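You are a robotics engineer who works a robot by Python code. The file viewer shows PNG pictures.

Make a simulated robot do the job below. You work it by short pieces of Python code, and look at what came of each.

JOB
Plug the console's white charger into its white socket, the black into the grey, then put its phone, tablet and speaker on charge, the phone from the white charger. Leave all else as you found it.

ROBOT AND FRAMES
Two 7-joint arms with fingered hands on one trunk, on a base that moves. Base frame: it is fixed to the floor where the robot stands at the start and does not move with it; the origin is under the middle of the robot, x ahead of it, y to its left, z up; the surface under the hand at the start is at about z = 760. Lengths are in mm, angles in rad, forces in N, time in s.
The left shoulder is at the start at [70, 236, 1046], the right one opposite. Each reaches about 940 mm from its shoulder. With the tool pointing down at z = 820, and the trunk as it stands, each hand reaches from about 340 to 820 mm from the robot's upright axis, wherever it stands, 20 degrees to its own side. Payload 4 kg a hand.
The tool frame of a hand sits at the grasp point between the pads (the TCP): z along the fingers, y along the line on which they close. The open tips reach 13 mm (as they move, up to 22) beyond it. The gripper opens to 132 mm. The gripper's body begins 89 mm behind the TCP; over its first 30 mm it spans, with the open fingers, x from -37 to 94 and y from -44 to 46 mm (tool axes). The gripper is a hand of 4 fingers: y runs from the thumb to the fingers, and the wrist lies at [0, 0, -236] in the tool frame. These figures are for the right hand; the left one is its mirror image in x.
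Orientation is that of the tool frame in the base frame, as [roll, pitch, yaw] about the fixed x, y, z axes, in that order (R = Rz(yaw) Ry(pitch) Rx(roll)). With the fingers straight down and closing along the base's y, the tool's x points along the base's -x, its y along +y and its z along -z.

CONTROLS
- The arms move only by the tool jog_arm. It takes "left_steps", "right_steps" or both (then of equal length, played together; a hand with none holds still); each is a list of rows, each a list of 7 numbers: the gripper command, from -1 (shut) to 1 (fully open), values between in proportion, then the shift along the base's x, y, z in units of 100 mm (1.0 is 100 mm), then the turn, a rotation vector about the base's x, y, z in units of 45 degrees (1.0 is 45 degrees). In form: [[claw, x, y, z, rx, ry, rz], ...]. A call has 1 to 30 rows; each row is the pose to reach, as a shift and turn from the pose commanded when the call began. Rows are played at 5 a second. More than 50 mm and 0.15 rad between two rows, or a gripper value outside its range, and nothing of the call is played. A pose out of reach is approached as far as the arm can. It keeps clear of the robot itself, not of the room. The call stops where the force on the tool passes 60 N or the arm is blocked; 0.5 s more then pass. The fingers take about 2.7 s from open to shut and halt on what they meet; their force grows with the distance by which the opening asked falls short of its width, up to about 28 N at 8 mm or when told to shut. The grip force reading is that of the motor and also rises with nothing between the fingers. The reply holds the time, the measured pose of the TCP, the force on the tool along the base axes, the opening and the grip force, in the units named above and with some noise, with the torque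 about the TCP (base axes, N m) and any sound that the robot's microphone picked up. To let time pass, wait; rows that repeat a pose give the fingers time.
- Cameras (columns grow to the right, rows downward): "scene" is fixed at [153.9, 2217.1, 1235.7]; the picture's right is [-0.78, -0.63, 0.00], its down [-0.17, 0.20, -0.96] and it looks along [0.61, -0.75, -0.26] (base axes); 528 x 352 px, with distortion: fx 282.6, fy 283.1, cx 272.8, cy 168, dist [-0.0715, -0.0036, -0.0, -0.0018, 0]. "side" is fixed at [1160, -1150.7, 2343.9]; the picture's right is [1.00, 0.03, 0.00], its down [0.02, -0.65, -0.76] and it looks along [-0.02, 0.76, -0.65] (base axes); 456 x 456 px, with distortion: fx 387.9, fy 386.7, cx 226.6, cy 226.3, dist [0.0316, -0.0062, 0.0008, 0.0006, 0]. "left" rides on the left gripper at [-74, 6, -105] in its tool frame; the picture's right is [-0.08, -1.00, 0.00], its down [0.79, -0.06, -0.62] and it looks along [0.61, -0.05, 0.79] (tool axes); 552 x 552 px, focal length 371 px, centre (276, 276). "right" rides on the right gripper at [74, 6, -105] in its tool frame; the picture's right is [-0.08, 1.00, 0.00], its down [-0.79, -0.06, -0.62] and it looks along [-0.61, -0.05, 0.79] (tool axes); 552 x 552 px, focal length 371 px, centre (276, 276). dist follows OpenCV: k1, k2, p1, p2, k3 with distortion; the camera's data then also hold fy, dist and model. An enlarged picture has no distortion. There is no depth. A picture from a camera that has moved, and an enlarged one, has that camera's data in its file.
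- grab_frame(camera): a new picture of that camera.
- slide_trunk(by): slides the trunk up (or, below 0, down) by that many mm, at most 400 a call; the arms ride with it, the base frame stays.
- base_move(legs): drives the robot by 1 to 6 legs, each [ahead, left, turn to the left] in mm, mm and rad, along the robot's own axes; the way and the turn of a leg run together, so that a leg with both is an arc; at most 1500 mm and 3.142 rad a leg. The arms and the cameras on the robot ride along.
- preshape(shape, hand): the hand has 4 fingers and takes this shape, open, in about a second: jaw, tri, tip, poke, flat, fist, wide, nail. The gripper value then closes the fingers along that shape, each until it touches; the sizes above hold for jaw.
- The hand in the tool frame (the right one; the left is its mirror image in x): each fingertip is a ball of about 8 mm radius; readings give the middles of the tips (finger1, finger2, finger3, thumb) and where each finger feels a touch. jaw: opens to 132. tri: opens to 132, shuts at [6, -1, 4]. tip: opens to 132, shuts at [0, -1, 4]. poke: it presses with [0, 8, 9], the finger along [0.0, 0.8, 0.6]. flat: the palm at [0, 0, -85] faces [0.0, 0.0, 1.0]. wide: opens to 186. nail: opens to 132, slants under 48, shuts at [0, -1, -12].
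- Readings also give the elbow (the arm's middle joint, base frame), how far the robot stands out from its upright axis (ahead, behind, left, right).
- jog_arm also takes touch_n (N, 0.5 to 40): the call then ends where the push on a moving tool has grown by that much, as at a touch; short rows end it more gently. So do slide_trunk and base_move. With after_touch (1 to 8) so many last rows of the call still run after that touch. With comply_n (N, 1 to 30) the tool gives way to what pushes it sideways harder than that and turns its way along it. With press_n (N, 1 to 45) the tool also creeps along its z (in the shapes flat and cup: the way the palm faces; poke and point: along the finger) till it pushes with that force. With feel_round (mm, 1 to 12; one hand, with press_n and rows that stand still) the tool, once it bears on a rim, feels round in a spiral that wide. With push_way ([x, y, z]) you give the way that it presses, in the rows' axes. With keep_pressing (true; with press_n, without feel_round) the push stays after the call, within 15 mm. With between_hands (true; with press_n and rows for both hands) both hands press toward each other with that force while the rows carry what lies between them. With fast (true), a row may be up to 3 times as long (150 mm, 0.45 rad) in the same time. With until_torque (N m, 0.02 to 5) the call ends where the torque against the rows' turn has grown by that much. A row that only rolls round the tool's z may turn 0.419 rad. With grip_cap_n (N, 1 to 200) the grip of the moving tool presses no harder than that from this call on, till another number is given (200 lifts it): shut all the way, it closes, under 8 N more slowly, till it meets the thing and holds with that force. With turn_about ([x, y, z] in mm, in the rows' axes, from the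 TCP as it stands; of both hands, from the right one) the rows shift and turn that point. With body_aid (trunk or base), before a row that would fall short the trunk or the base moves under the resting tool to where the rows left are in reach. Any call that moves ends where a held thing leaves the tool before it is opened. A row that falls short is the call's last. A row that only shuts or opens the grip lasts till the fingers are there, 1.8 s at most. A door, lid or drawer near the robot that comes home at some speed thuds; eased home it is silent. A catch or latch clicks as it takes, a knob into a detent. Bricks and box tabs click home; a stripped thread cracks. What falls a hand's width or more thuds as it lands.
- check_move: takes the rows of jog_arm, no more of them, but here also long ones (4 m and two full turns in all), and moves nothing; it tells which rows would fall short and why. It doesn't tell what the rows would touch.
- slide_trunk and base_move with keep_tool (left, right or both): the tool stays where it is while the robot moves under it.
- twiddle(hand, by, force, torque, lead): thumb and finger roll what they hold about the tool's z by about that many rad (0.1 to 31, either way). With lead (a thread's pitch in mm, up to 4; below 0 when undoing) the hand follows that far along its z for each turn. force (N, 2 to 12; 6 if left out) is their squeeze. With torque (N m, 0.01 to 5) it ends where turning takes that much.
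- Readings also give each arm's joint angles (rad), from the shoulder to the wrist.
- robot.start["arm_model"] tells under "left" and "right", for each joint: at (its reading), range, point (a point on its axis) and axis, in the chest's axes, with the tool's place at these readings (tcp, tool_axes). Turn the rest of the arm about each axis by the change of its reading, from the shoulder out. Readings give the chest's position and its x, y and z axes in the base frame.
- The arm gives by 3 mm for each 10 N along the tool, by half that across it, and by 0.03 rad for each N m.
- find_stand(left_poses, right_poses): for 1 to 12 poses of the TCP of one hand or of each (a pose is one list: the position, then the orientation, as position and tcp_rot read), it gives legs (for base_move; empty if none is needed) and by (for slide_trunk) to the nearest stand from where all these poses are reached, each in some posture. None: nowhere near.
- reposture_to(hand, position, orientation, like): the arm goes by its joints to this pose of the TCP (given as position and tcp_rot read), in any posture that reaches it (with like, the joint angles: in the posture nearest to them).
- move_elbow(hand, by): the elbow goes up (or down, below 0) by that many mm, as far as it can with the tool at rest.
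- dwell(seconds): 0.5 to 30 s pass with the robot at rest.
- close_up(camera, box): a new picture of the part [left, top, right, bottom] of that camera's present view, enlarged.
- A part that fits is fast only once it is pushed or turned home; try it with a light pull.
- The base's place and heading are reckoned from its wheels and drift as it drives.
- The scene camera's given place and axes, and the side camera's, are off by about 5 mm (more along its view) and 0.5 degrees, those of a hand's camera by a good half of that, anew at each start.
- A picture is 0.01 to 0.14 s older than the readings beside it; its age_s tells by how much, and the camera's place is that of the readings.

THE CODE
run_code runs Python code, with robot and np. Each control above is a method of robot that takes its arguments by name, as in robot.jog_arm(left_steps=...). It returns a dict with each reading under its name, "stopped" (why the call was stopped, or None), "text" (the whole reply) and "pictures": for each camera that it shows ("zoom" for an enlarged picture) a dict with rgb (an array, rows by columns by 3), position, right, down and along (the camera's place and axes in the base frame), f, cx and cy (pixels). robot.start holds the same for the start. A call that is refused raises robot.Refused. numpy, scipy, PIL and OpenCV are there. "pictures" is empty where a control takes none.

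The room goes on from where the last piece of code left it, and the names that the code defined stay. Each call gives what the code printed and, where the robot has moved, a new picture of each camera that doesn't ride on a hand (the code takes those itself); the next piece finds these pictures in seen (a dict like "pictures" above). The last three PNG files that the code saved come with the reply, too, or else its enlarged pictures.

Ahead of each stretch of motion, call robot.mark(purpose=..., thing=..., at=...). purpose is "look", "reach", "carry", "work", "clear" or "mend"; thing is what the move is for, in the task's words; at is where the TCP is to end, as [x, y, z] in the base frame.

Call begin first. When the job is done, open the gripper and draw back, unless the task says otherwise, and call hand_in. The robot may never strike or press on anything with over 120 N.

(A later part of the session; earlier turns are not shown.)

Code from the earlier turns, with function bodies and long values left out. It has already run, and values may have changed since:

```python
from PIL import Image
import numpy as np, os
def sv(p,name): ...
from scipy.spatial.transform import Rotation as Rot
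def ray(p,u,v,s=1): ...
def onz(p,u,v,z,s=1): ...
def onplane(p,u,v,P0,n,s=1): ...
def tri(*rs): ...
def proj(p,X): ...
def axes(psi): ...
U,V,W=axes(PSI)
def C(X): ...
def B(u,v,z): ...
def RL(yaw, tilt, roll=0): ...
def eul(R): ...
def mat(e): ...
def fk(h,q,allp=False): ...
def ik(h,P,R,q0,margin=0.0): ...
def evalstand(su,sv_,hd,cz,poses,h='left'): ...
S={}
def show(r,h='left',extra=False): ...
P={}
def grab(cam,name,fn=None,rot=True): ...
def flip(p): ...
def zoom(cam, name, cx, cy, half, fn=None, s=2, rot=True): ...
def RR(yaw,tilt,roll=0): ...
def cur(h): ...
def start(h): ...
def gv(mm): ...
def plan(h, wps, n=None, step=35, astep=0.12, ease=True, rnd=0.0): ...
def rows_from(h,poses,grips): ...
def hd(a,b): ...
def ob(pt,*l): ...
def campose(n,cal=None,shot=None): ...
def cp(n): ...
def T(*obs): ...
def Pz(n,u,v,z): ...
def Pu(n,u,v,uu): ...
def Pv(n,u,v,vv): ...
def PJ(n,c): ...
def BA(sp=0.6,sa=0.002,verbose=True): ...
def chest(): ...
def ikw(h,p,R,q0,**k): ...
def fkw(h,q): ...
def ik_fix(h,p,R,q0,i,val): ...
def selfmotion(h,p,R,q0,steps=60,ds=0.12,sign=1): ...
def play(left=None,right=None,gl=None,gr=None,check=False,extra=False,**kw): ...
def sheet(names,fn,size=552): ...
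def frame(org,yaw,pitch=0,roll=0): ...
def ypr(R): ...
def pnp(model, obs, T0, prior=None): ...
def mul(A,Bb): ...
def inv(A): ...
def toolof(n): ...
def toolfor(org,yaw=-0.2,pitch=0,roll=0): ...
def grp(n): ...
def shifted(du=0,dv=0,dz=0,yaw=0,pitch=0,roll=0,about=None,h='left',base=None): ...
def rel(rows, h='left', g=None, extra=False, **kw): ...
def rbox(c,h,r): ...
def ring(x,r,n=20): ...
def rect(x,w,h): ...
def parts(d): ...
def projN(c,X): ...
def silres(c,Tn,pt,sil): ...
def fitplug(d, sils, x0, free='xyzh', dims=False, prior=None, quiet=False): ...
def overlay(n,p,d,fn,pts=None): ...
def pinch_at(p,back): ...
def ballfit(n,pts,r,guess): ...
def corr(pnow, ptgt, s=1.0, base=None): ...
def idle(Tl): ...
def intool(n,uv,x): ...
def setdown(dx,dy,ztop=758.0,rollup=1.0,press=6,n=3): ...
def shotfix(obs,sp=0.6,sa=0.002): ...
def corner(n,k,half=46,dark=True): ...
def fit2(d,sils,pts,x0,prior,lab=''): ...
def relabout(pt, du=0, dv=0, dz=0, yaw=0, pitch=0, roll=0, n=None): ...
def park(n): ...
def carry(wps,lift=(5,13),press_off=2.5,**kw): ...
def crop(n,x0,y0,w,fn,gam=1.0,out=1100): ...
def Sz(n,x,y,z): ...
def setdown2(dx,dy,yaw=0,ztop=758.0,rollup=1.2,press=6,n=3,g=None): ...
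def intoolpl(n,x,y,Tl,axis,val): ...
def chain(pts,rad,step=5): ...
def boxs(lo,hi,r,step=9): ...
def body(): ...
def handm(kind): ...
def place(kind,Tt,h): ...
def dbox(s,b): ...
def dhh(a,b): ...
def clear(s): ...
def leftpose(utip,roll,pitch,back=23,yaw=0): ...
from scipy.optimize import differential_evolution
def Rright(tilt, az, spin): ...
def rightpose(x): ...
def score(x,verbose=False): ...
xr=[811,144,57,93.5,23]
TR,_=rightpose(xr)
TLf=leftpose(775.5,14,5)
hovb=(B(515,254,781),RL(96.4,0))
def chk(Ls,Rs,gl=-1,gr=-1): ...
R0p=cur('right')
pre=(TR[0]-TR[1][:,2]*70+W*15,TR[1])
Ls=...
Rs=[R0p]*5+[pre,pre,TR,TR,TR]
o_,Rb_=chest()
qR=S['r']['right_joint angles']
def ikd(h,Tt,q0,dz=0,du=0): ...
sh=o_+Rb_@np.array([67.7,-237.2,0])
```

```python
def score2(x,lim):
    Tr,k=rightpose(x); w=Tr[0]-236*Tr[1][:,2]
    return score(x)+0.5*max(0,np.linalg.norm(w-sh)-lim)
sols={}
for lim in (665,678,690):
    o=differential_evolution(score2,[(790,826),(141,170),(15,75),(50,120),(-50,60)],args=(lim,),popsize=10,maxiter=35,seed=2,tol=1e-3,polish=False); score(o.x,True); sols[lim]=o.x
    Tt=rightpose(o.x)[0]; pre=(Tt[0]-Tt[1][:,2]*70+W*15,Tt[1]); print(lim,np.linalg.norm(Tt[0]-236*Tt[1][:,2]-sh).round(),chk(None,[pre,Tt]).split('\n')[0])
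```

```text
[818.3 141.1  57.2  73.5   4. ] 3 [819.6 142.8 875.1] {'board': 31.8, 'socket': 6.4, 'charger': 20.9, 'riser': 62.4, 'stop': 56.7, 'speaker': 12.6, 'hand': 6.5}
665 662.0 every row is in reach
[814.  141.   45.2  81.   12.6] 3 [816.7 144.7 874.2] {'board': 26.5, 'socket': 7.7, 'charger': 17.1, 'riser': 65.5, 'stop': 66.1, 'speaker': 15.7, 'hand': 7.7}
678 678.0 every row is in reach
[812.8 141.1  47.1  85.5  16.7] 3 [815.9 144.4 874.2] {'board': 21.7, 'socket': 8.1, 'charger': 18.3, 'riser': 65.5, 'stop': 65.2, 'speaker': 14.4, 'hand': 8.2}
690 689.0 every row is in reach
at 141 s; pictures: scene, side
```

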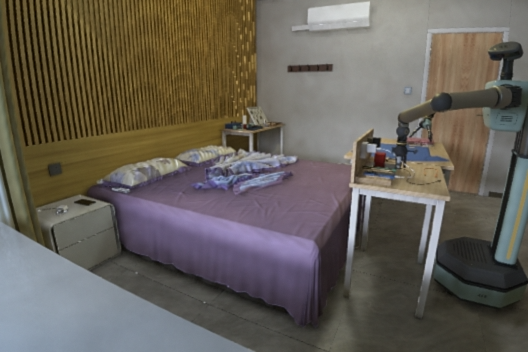

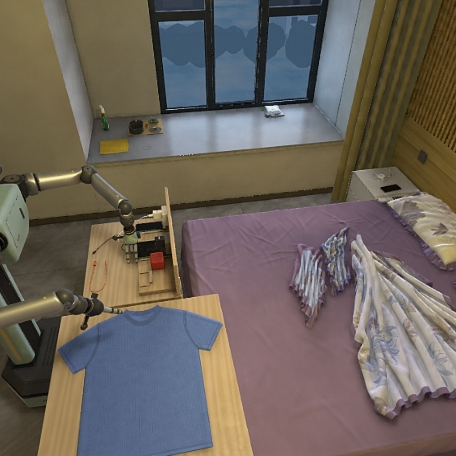

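```python
xr=[814,143,47,80,12]; score(xr,True); TR,_=rightpose(xr); preR=(TR[0]-TR[1][:,2]*70+W*15,TR[1])
Ls=[(B(650,290,840),RL(0,0)),(B(560,260,830),RL(60,0)),hovb,(B(515,254,757),RL(96.4,3)),(B(560,230,830),RL(60,0)),(B(690,165,830),TLf[1]),leftpose(760,14,5),leftpose(760,14,5),TLf,leftpose(780,14,5)]
Rs=[R0p]*5+[preR,preR,TR,(TR[0]-W*10,TR[1]),(TR[0]-W*10,TR[1])]
print(chk(Ls,Rs))
# room of the open left hand at the barrel
s=place('nailopen',(B(515,254,757),RL(96.4,3)),'left'); print(s[:,0].min(),s[:,0].max(),s[:,1].min(),s[:,1].max()); print(clear(s))
for k in ('SD54',):
    qq=dict(P[k]); qq['position']=np.array(qq['position'])+B(6,3,0); P['S1d']=qq
print([Pz('S1d',*x,765) for x in [(127,378),(160,343)]], T(('S1d',428,335),('R3ao',312,950)))
```

```text
[814 143  47  80  12] 3 [816.7 146.3 874.4] {'board': 27.3, 'socket': 7.1, 'charger': 16.1, 'riser': 65.5, 'stop': 64.3, 'speaker': 14.9, 'hand': 6.4}
every row is in reach
left fingertips at the last pose, as now bent (base frame): [[705.0, 246.0, 819.0], [710.0, 319.0, 818.0], [750.0, 257.0, 824.0], [705.0, 342.0, 814.0]]
right fingertips at the last pose, as now bent (base frame): [[755.0, 378.0, 918.0], [778.0, 376.0, 914.0], [800.0, 373.0, 911.0], [751.0, 274.0, 809.0]]
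457.6473185134469 620.9821414525051 156.20895782551287 300.7683364652977
{'board': 254.6, 'socket': 249.6, 'charger': 217.9, 'speaker': 146.2, 'riser': 65.0, 'stop': 175.5, 'railL': 131.9, 'railR': 206.8, 'trail': 78.1, 'tablet': 57.4}
[array([435.3, 347.2, 765. ]), array([452.1, 373.1, 765. ])] (array([602.5, 333.1, 783.7]), [4.8, 4.8])
at 141 s; pictures: scene, side
```

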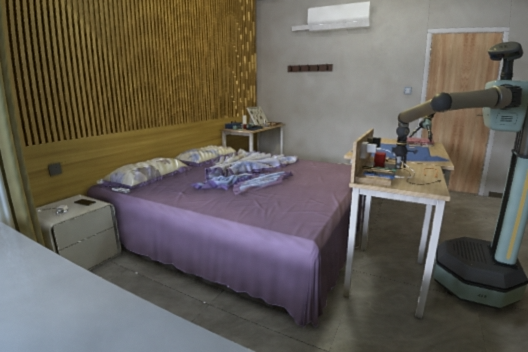

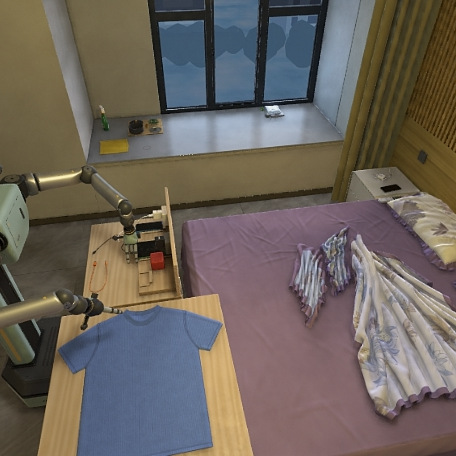

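```python
robot.mark(purpose='clear',thing="black cable's plug in the tablet",at=B(660,296,815).tolist())
r=rel([(-5.5,0,0),(-5.5,0,0),(-6.5,0,8),(-10,0,25)],g=[-1,gv(23),gv(23),gv(23)])
zoom('left','L55a',270,310,70,'a.png')
hovb=(B(515,254.5,781),RL(91.5,4))
pl=plan('left',[(B(615,280,828),RL(25,0)),(B(535,256,818),RL(80,3)),(B(516,254.5,797),RL(91.5,4)),hovb],rnd=0.8); print(len(pl))
robot.mark(purpose='reach',thing="orange cable's barrel plug (for the speaker)",at=hovb[0].tolist())
r=play(pl,gl=gv(19),extra=True)
grab('left','L56','a.png'); q=PJ('L56',(514,259,766.5)); print(q); zoom('left','L56a',q[0],q[1],60,'b.png')
zoom('right','R3ap',110,315,60,'c.png'); park('R3ap')
```

```text
t 143.4 stop: None | pos(c) [666.3 297.2 817.1] F(c) [-0.3 -0.3  0. ] T(c) [-0.01, 0.0, 0.02] open 23.7 grip 0.0
   left joints allow a turn about the tool's z of: [4.189, -2.094]
16
t 147.1 stop: None | pos(c) [515.2 253.7 778.9] F(c) [-0.4 -0.7 -0.6] T(c) [-0.03, 0.02, 0.02] open 19.2 grip 0.0
   left_tcp_rot: [3.139, -0.07, 1.823]
   left_fingertips: [[-23.0, 103.1, -13.1], [0.9, 18.0, -10.5], [22.7, 101.3, -10.9], [0.0, -19.8, -11.8]]
   left_joint angles: [1.272, 0.525, -1.705, 1.89, -1.45, -0.347, 3.019]
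   left_elbow: [356.5, 598.9, 1150.7]
   left joints allow a turn about the tool's z of: [6.283, 0.0]
   off aim [ 0.2 -0.8 -2.1] [0.01, -0.15, 0.24]
[269.8 300.8]
at 147 s; pictures: scene, side, a.png, b.png, c.png
```

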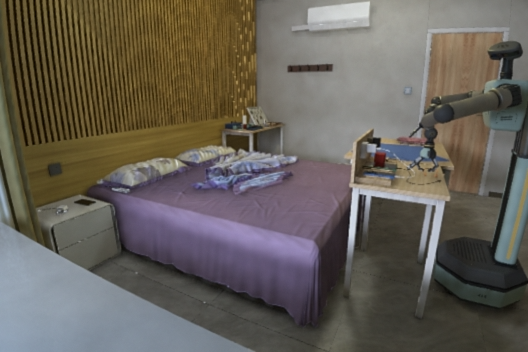

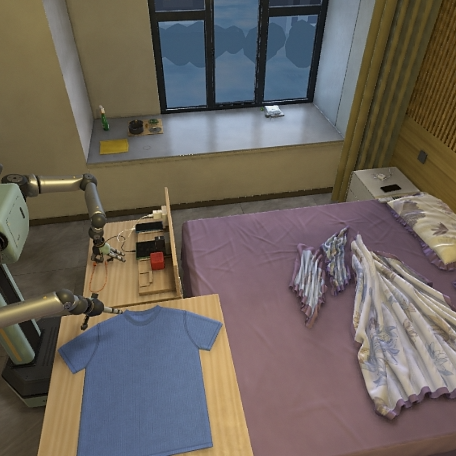

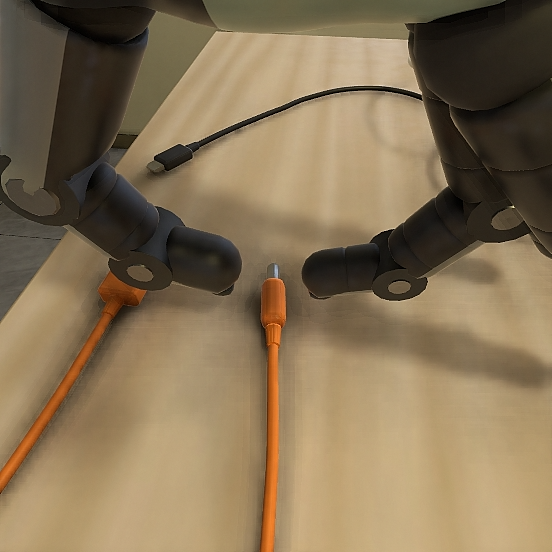

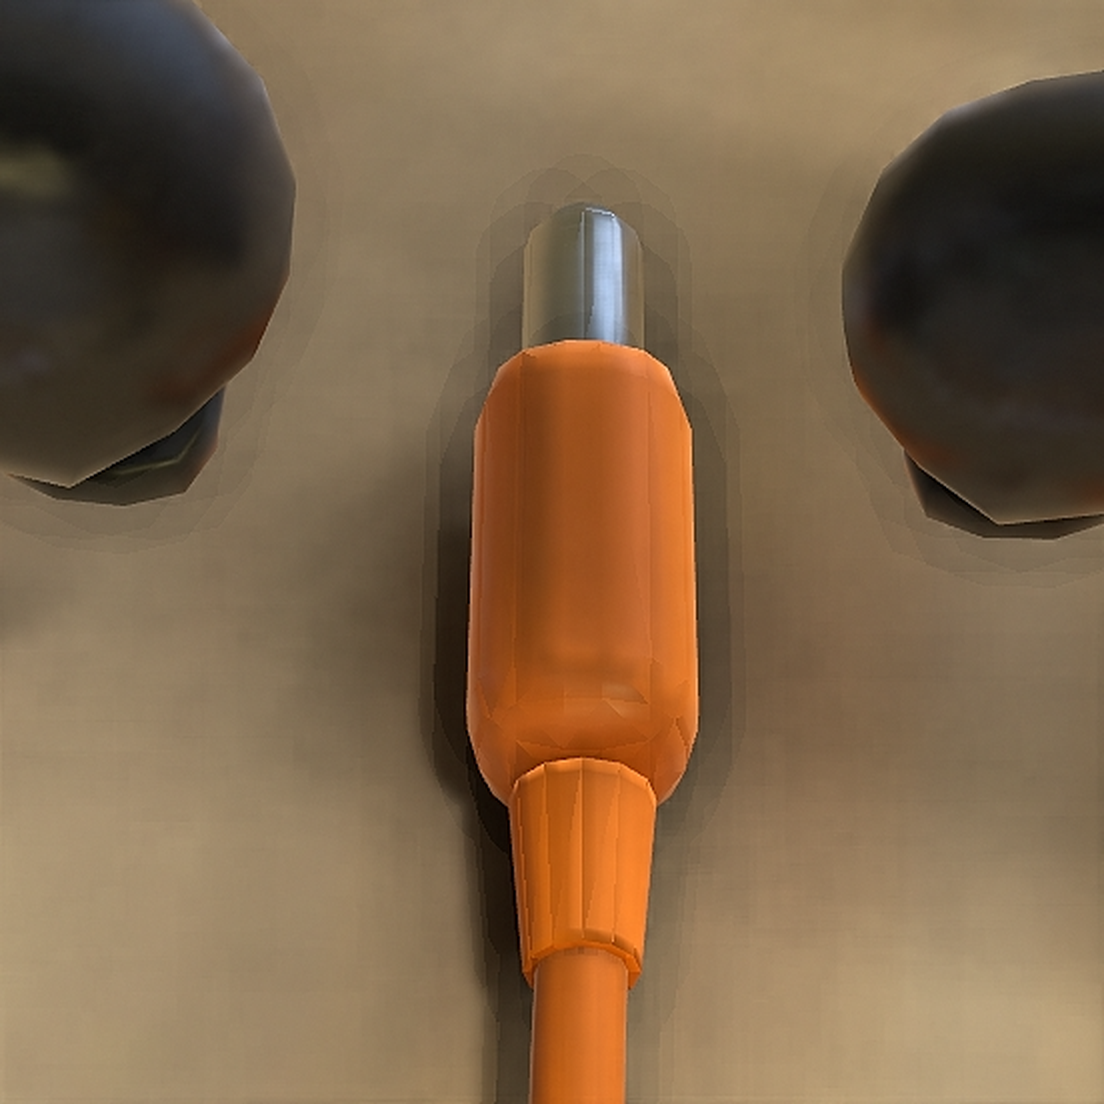

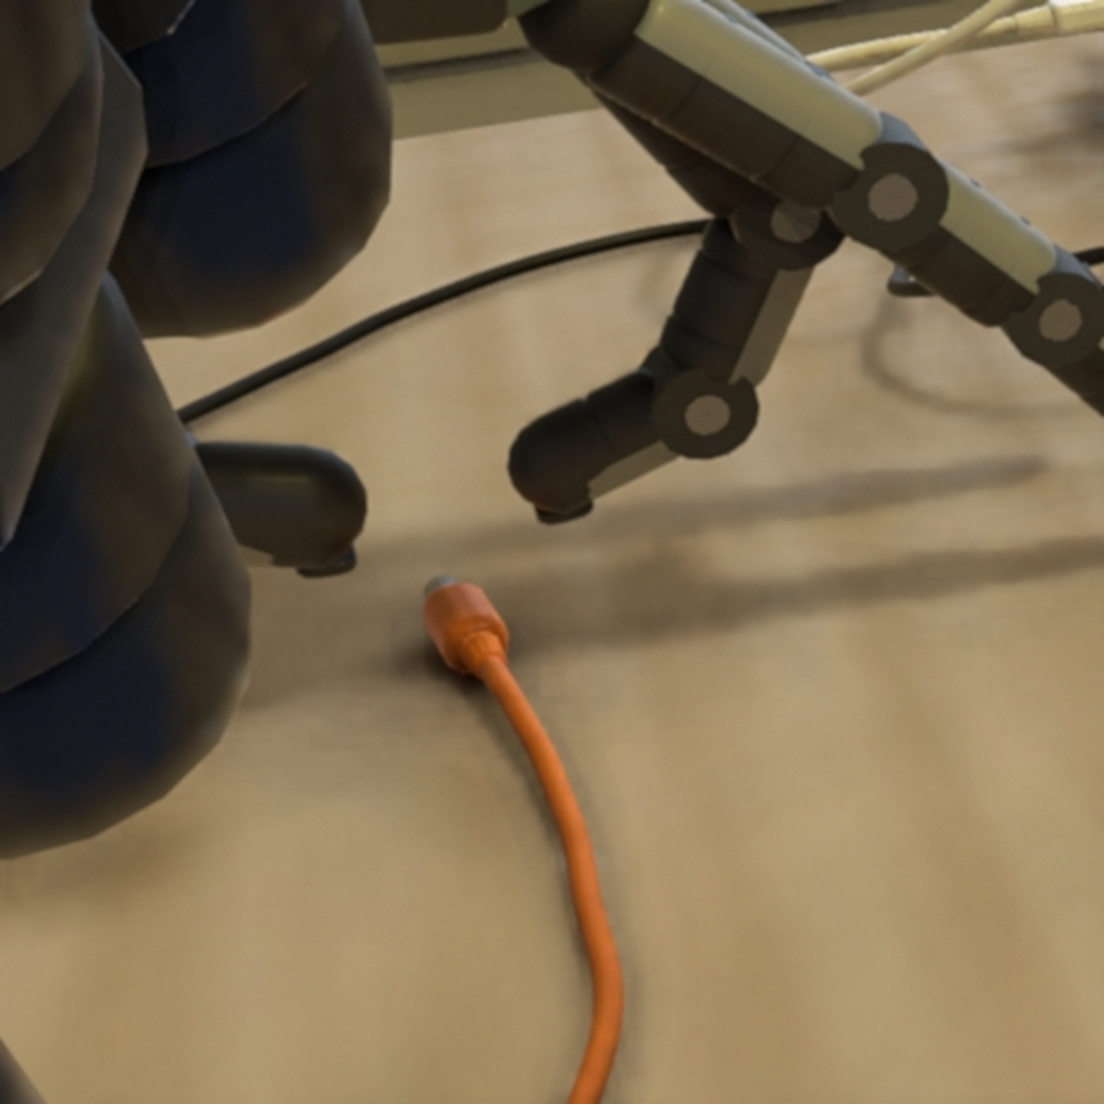

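```python
s56={'L56a':{'m':[(585,203),(560,210),(530,233),(523,265),(522,340),(612,210),(638,235),(643,280),(644,345)],'b':[(570,340),(523,348),(496,370),(475,430),(467,715),(480,770),(505,802),(660,805),(686,772),(699,715),(692,430),(670,372),(643,349)],'r':[(508,800),(523,972),(657,800),(642,972)]},
'R3ap':{'m':[(442,575)],'b':[(424,610),(428,635),(450,667),(509,635),(482,588),(460,582)]}}
DB=np.array([9,5.5,5.5,21,10,10,3,8.2,1])
p56,DB2=fitplug(DB,s56,[512.4,277,766.8,96.4,0,0],free='xyzh',dims=True,prior=[5,5,0.4,5,1,1])
overlay('L56a',p56,DB2,'a.png')
Tt=toolof('L56a'); q=Tt[1].T@(B(*(pinch_at(p56,23.0)))-Tt[0]); print('pinch in tool',q, C(Tt[0]))
Image.fromarray(P['L55a']['rgb']).save('b.png')
```

```text
fit rms 2.23 pose [513.3, 278.13, 766.38, 96.36, 0.0, 0.0] sd [0.05, 0.34, 0.35, 0.07] [9.2, 5.54, 5.5, 22.35, 9.55, 10.38, 3.94, 10.45, 1.0]
pinch in tool [ 2.8  1.2 13.8] [514.8 251.5 780. ]
at 147 s; pictures: a.png, b.png
```

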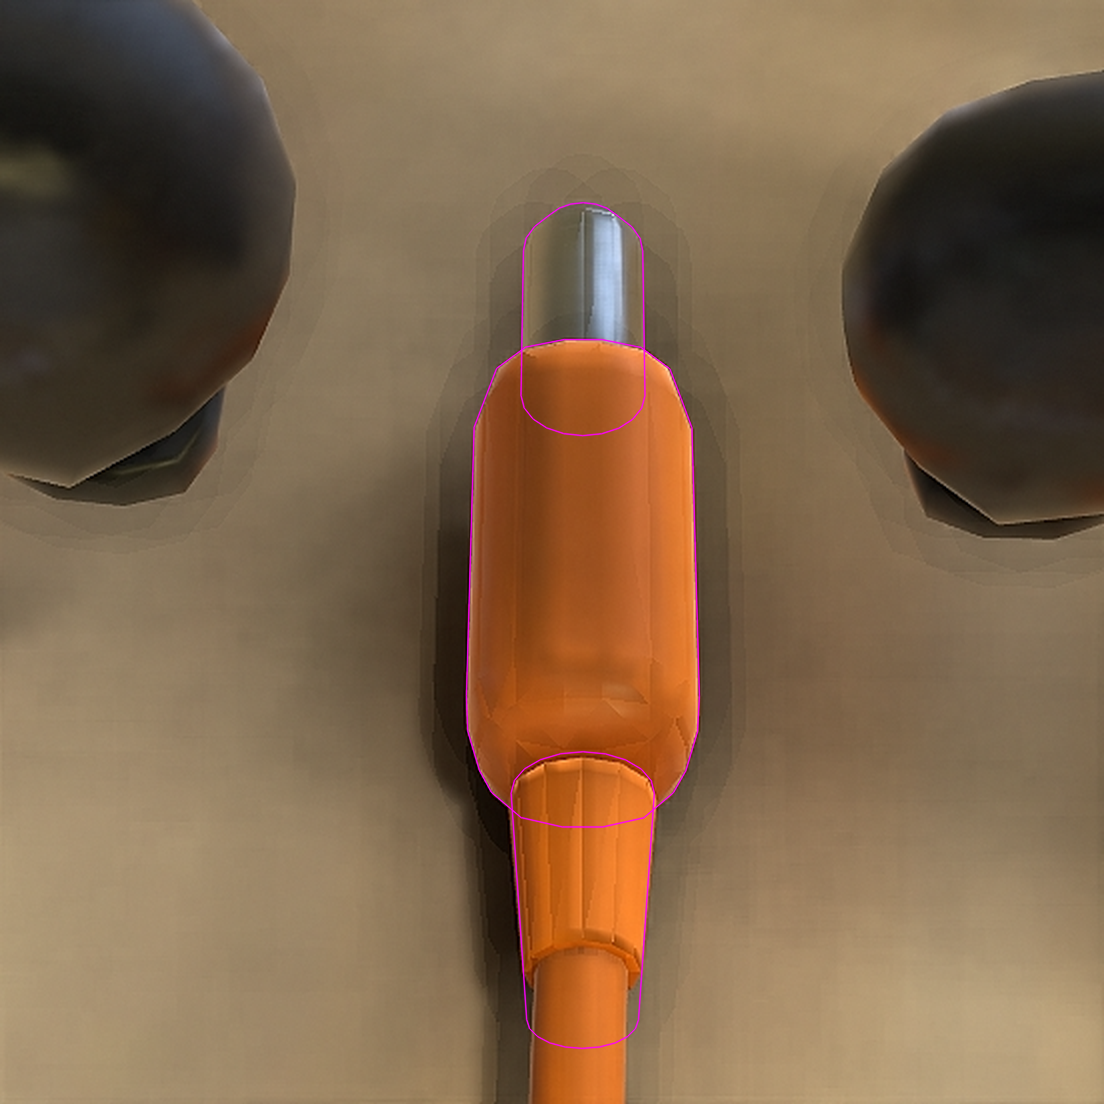

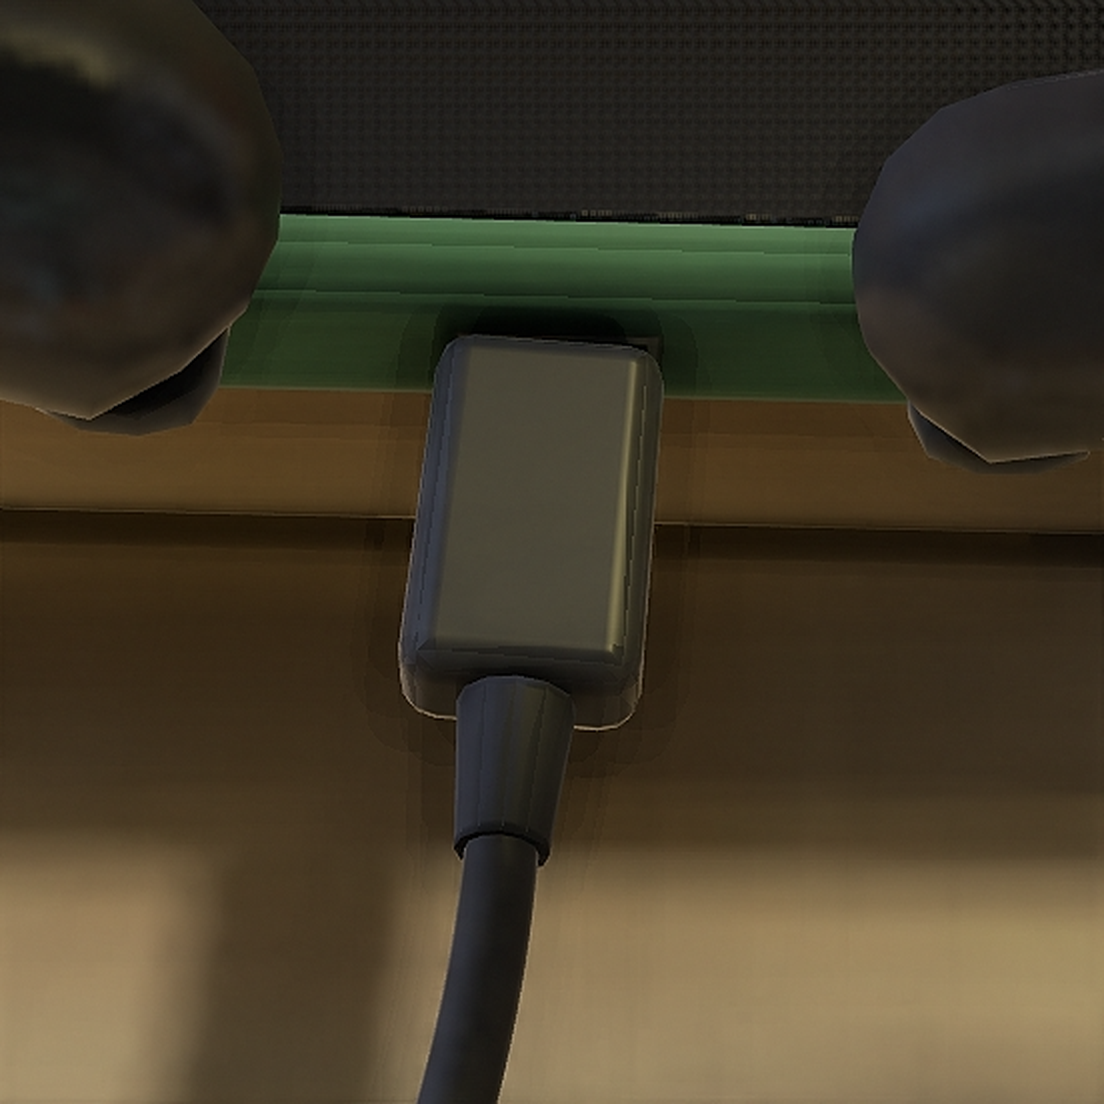

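```python
DB=DB2.copy(); DB[7]=8.2
r=setdown2(3.8,2.0,yaw=0,rollup=1.8)
zoom('left','L57a',272,262,60,'a.png'); zoom('right','R3aq',110,315,46,'b.png'); park('R3aq')
```

```text
t 148.2 stop: None | pos(c) [517.1 257.3 757.6] F(c) [ 0.1 -0.   0.6] T(c) [0.03, 0.03, -0.03] open 19.3 grip 0.1
   left_touch: [-, -, -, [-3.9, -15.6, -3.1]]
   left joints allow a turn about the tool's z of: [6.283, 0.0]
   off aim [ 0.2 -1.  -2.5] [0.29, 0.28, 0.27]
t 148.9 stop: None | pos(c) [516.2 258.1 756. ] F(c) [-1.3  0.6  6.7] T(c) [-0.03, 0.09, -0.02] open 19.9 grip 0.0
   left_tcp_rot: [3.115, -0.075, 1.823]
   left_mean force: [-0.58, -0.12, 3.48]
   left_fingertips: [[-23.0, 103.1, -13.1], [0.9, 18.0, -10.5], [22.7, 101.3, -10.9], [0.3, -19.0, -13.0]]
   left_touch: [-, [-4.6, 12.1, -2.7], -, [-1.6, -18.0, -3.7]]
   left_joint angles: [1.271, 0.518, -1.782, 1.861, -1.368, -0.389, 2.993]
   left_elbow: [356.8, 598.2, 1148.4]
   right_mean force: [0.44, -0.06, -0.32]
   left joints allow a turn about the tool's z of: [6.283, 0.0]
at 149 s; pictures: scene, side, a.png, b.png
```

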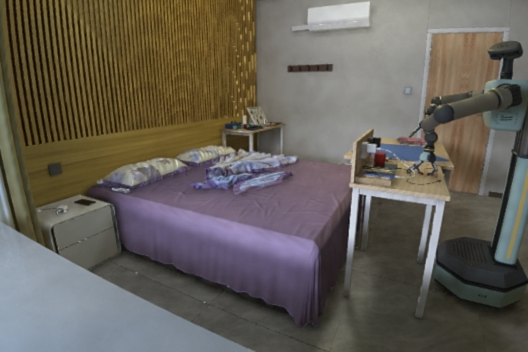

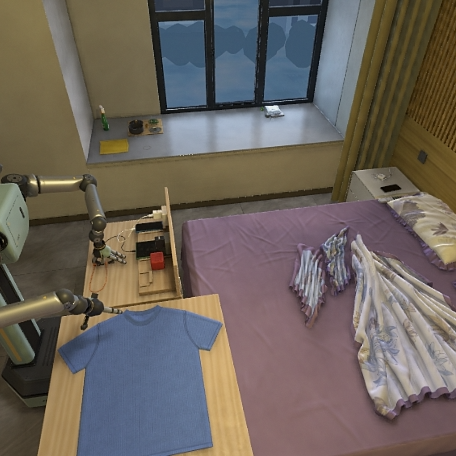

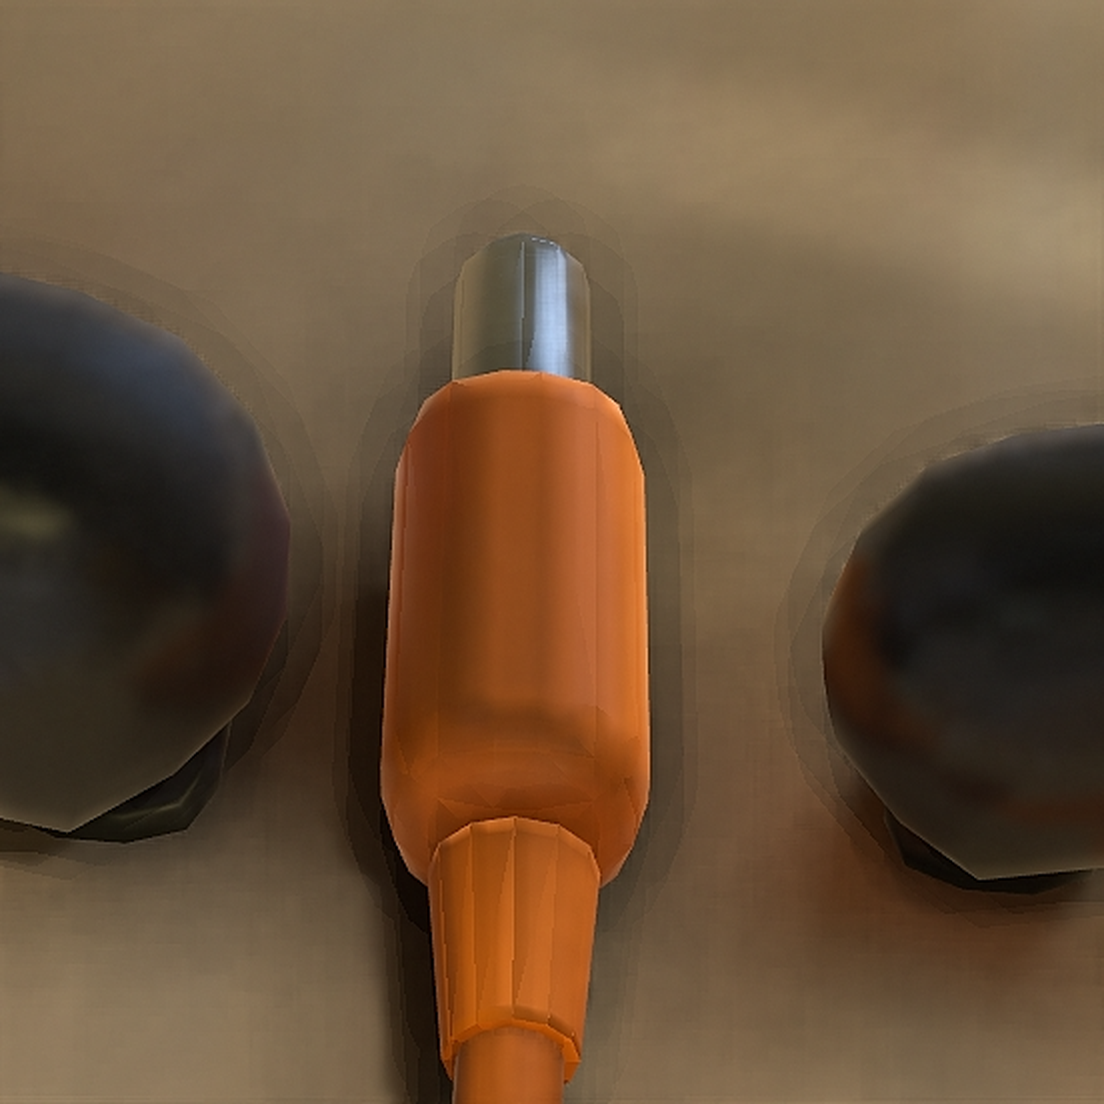

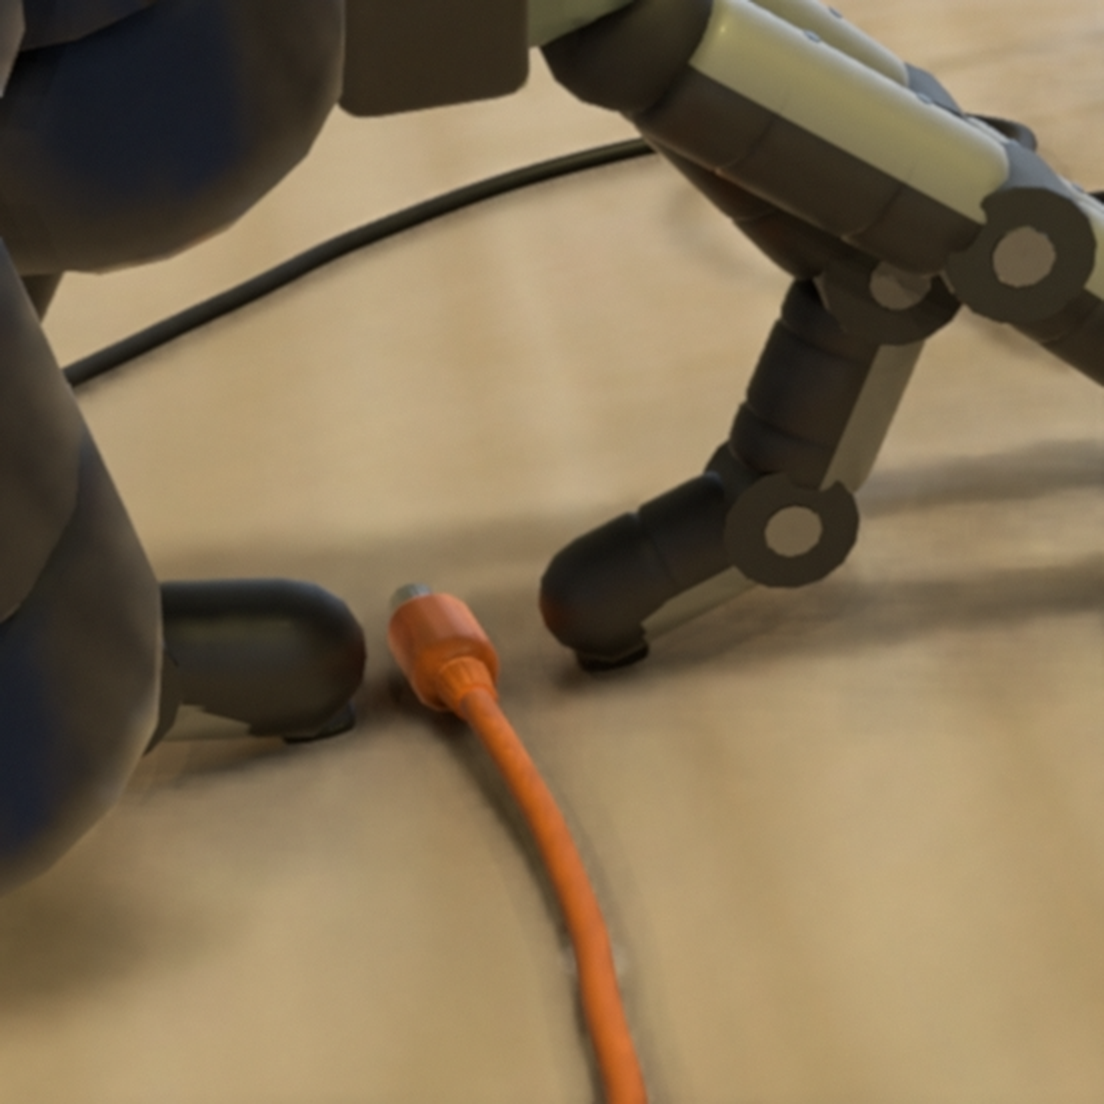

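```python
s57={'L57a':{'m':[(525,233),(495,240),(462,268),(454,300),(452,378),(555,240),(584,267),(590,310),(589,378)],'b':[(505,370),(452,381),(422,402),(396,470),(381,795),(395,850),(425,882),(605,885),(635,850),(650,800),(645,475),(621,408),(590,381)],'r':[(428,880),(441,1060),(601,880),(581,1062)]}}
p57,_=fitplug(DB,s57,p56,free='xyzh')
Tt=toolof('L57a'); tip=Tt[1].T@(B(*p57[:3])-Tt[0]); print(tip, Tt[1].T@(B(*(pinch_at(p57,23.0)))-Tt[0]))
assert 21<tip[0]<25
r=rel([(0,0,0)]*3,g=-1,press_n=6,grip_cap_n=26,extra=True)
zoom('left','L58a',272,262,60,'a.png'); zoom('right','R3ar',110,315,46,'b.png'); park('R3ar')
```

```text
fit rms 2.35 pose [512.77, 278.78, 766.69, 96.25, 0.0, 0.0] sd [0.04, 0.24, 0.22, 0.09] 
[23.1 -2.1 -8. ] [ 0.2 -0.3 -9.6]
t 150.0 stop: None | pos(c) [517.1 257.3 756. ] F(c) [-1.1 -0.5  2. ] T(c) [0.04, 0.03, -0.02] open 7.3 grip 25.9
   left_tcp_rot: [3.115, -0.073, 1.823]
   left_mean force: [-0.96, -0.1, 5.21]
   left_fingertips: [[-22.8, 100.7, -10.8], [0.5, 8.9, -12.2], [23.2, 101.7, -9.7], [-0.2, -14.3, -14.0]]
   left_touch: [-, [-0.3, 4.1, -11.9], -, [-0.1, -9.5, -10.9]]
   left_joint angles: [1.271, 0.518, -1.782, 1.861, -1.367, -0.391, 2.993]
   left_elbow: [356.8, 598.2, 1148.4]
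   right_mean force: [0.06, -0.47, -0.28]
   left joints allow a turn about the tool's z of: [6.283, 0.0]
at 150 s; pictures: scene, side, a.png, b.png
```

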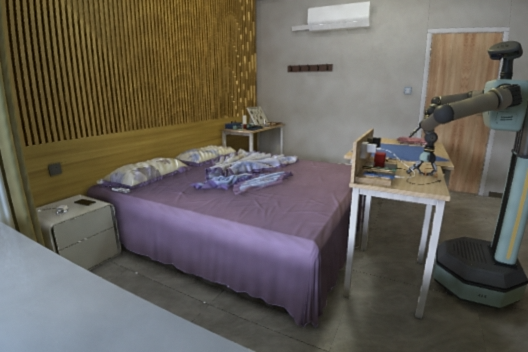

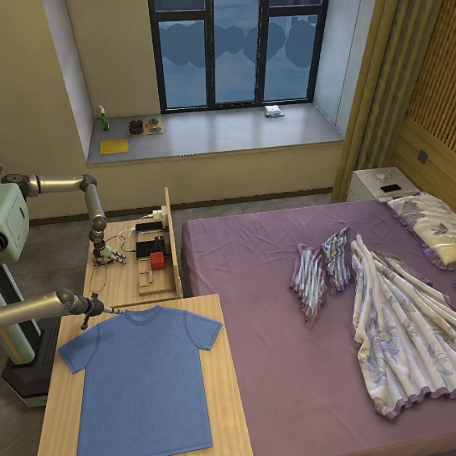

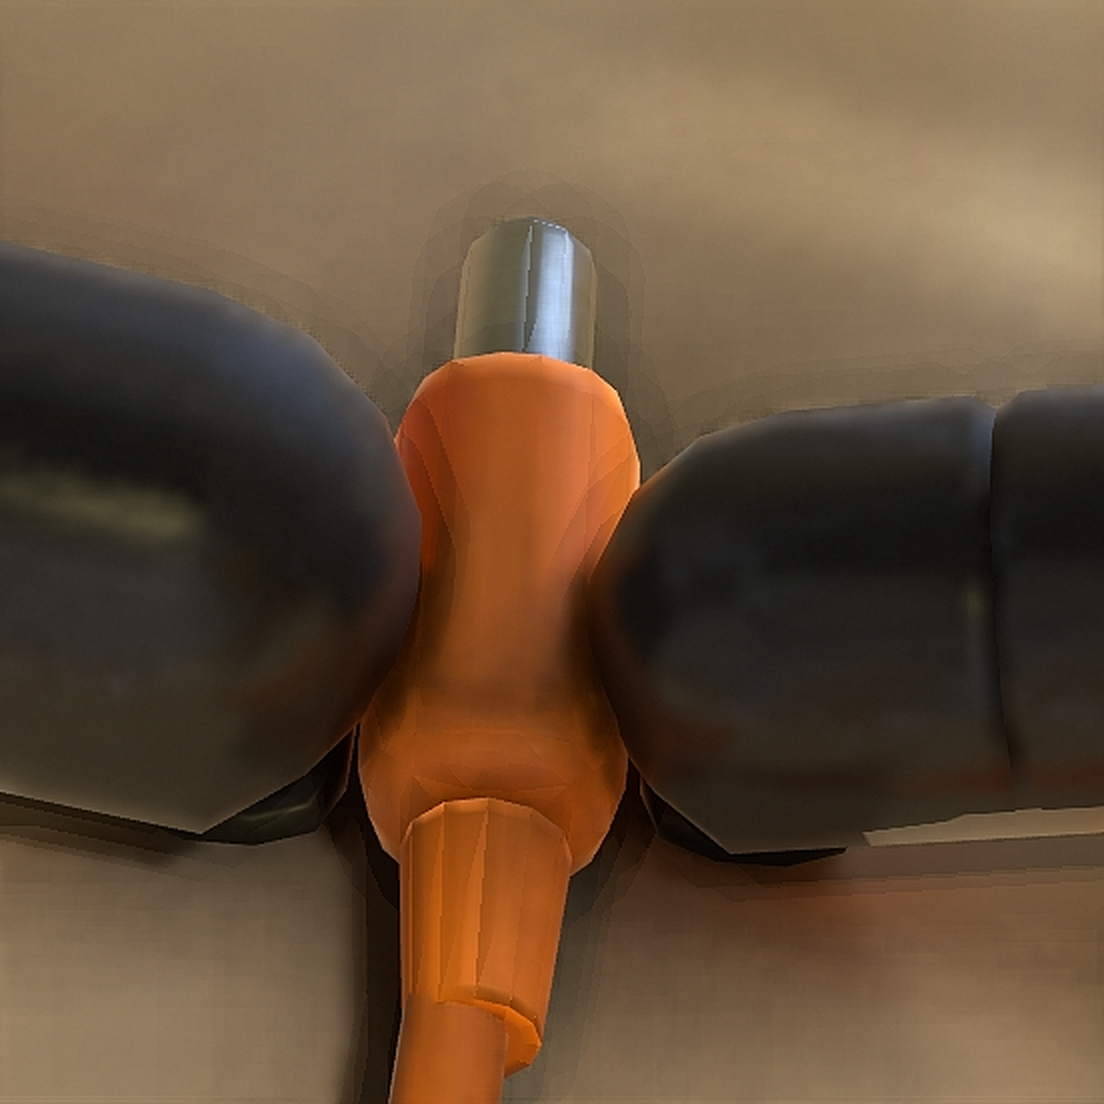

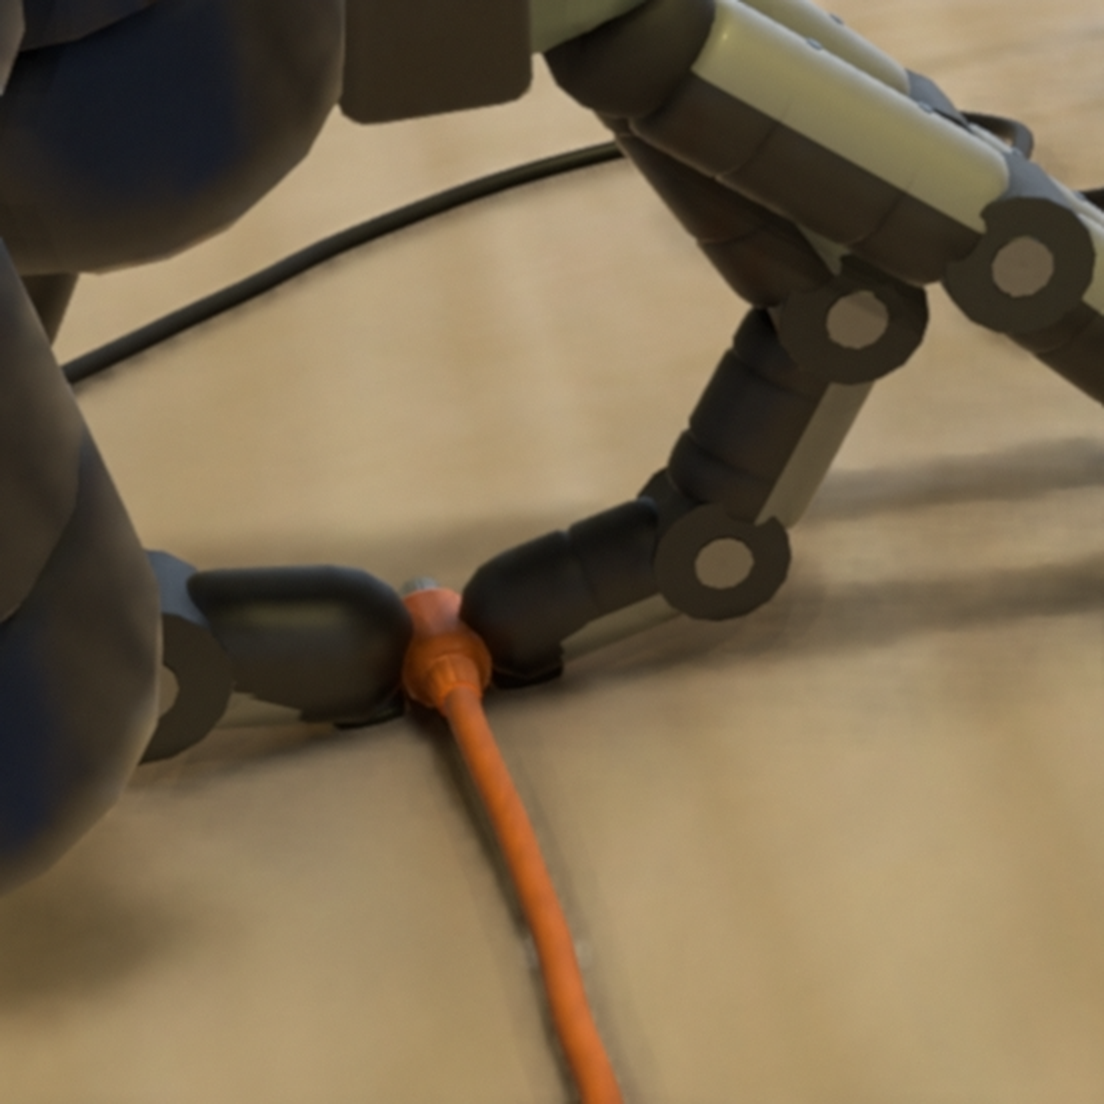

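```python
s58={'L58a':{'m':[(533,217),(503,223),(470,250),(461,285),(455,357),(565,226),(590,252),(596,295),(593,365)],'b':[(503,351),(450,361),(420,385),(399,432),(358,760),(370,825),(397,862),(575,874),(610,835),(627,780),(640,460),(618,395),(590,371)],'r':[(400,860),(402,990),(572,870),(541,1050)]}}
p58,_=fitplug(DB,s58,p57,free='xyzhp',prior=[3,3,1,5,2,1])
Tt=toolof('L58a'); INH=mul(inv(Tt),frame(p58[:3],*p58[3:])); print(INH[0], np.degrees(Rot.from_matrix(np.diag([1,-1,-1])@INH[1]).as_euler('ZYX')))
cam=C(cp('R3ar')['position']); print(cam)
def sight(X,s):
    X=np.array(X,float); d=cam-X; L=np.linalg.norm(d); d/=L; t=np.clip((s[:,:3]-X)@d,0,L); return (np.linalg.norm(s[:,:3]-X-t[:,None]*d,axis=1)-s[:,3]).min()
for ut in (745,750,755,760,764):
    tg=toolfor((ut,164.6,813.7),0,1,-13); s=place('nail',tg,'left'); print(ut,C(tg[0]),round(sight((ut,164.6,813.7),s),1),round(sight((766.6,164.6,813.7),s),1))
tg=toolfor((775.5,164.6,813.7),0,1,-13); print(idle(tg),clear(place('nail',tg,'left')),dhh(place('nail',tg,'left'),place('jaw',TR,'right')))
```

```text
fit rms 2.02 pose [512.8, 278.72, 766.51, 93.94, 0.38, 0.0] sd [0.04, 0.3, 0.24, 0.09, 0.35] 
[23.8 -1.8 -8.2] [2.2 3.7 1.6]
[ 506.  -303.8  976.3]
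745 [721.9 161.2 804.1] -1.8 2.8
750 [726.9 161.2 804.1] -2.1 7.1
755 [731.9 161.2 804.1] -2.4 6.5
760 [736.9 161.2 804.1] -2.7 2.3
764 [740.9 161.2 804.1] -2.9 -1.0
[array([772.6,  84.4, 822.1]), array([726.8,  85.2, 818. ])] {'board': 87.1, 'socket': 58.0, 'charger': 6.8, 'speaker': 3.7, 'riser': 13.0, 'stop': 8.4, 'railL': 20.3, 'railR': 47.1, 'trail': 11.4, 'tablet': 15.3} 8.414047400326462
at 150 s; pictures: none, as the robot has not moved
```

```python
tg=toolfor((752.5,164.6,813.7),0,1,-13)
mid=toolfor((700,166,818),3,1,-13)
pl=carry([(B(528,240,795),RL(80,4)),(B(600,190,810),RL(28,4,-7)),mid,tg],lift=(5,13),press_off=1.0,rnd=0.8,step=32)
print(len(pl),min(min(clear(place('nail',p,'left')).values()) for p in pl))
robot.mark(purpose='carry',thing="orange cable's barrel plug to the speaker",at=tg[0].tolist())
r=play(pl,extra=True)
grab('left','L59'); zoom('left','L59a',272,235,69,'a.png'); q=PJ('R3ad',(757,164.6,813.7)); zoom('right','R3as',q[0],q[1],46,'b.png'); park('R3as')
zoom('side','SD59',125,268,45,'c.png')
```

```text
19 8.2
t 154.4 stop: None | pos(c) [729.9 162.2 804.3] F(c) [ 0.4  1.4 -0.2] T(c) [0.02, 0.02, 0.0] open 4.0 grip 26.1
   left_tcp_rot: [2.885, -0.083, 0.207]
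   left_fingertips: [[-23.6, 87.1, -0.9], [0.3, 8.2, -11.4], [22.9, 87.4, 0.1], [-0.1, -12.5, -14.4]]
   left_touch: [-, [0.7, 2.4, -8.1], -, [0.3, -6.7, -8.8]]
   left_joint angles: [1.531, 0.288, -1.991, 1.21, -0.885, 0.18, 1.014]
   left_elbow: [411.4, 531.2, 1219.1]
   left joints allow a turn about the tool's z of: [4.363, -2.443]
   off aim [ 0.5  1.  -0.8] [-0.27, 0.34, 0.08]
at 154 s; pictures: scene, side, a.png, b.png, c.png
```

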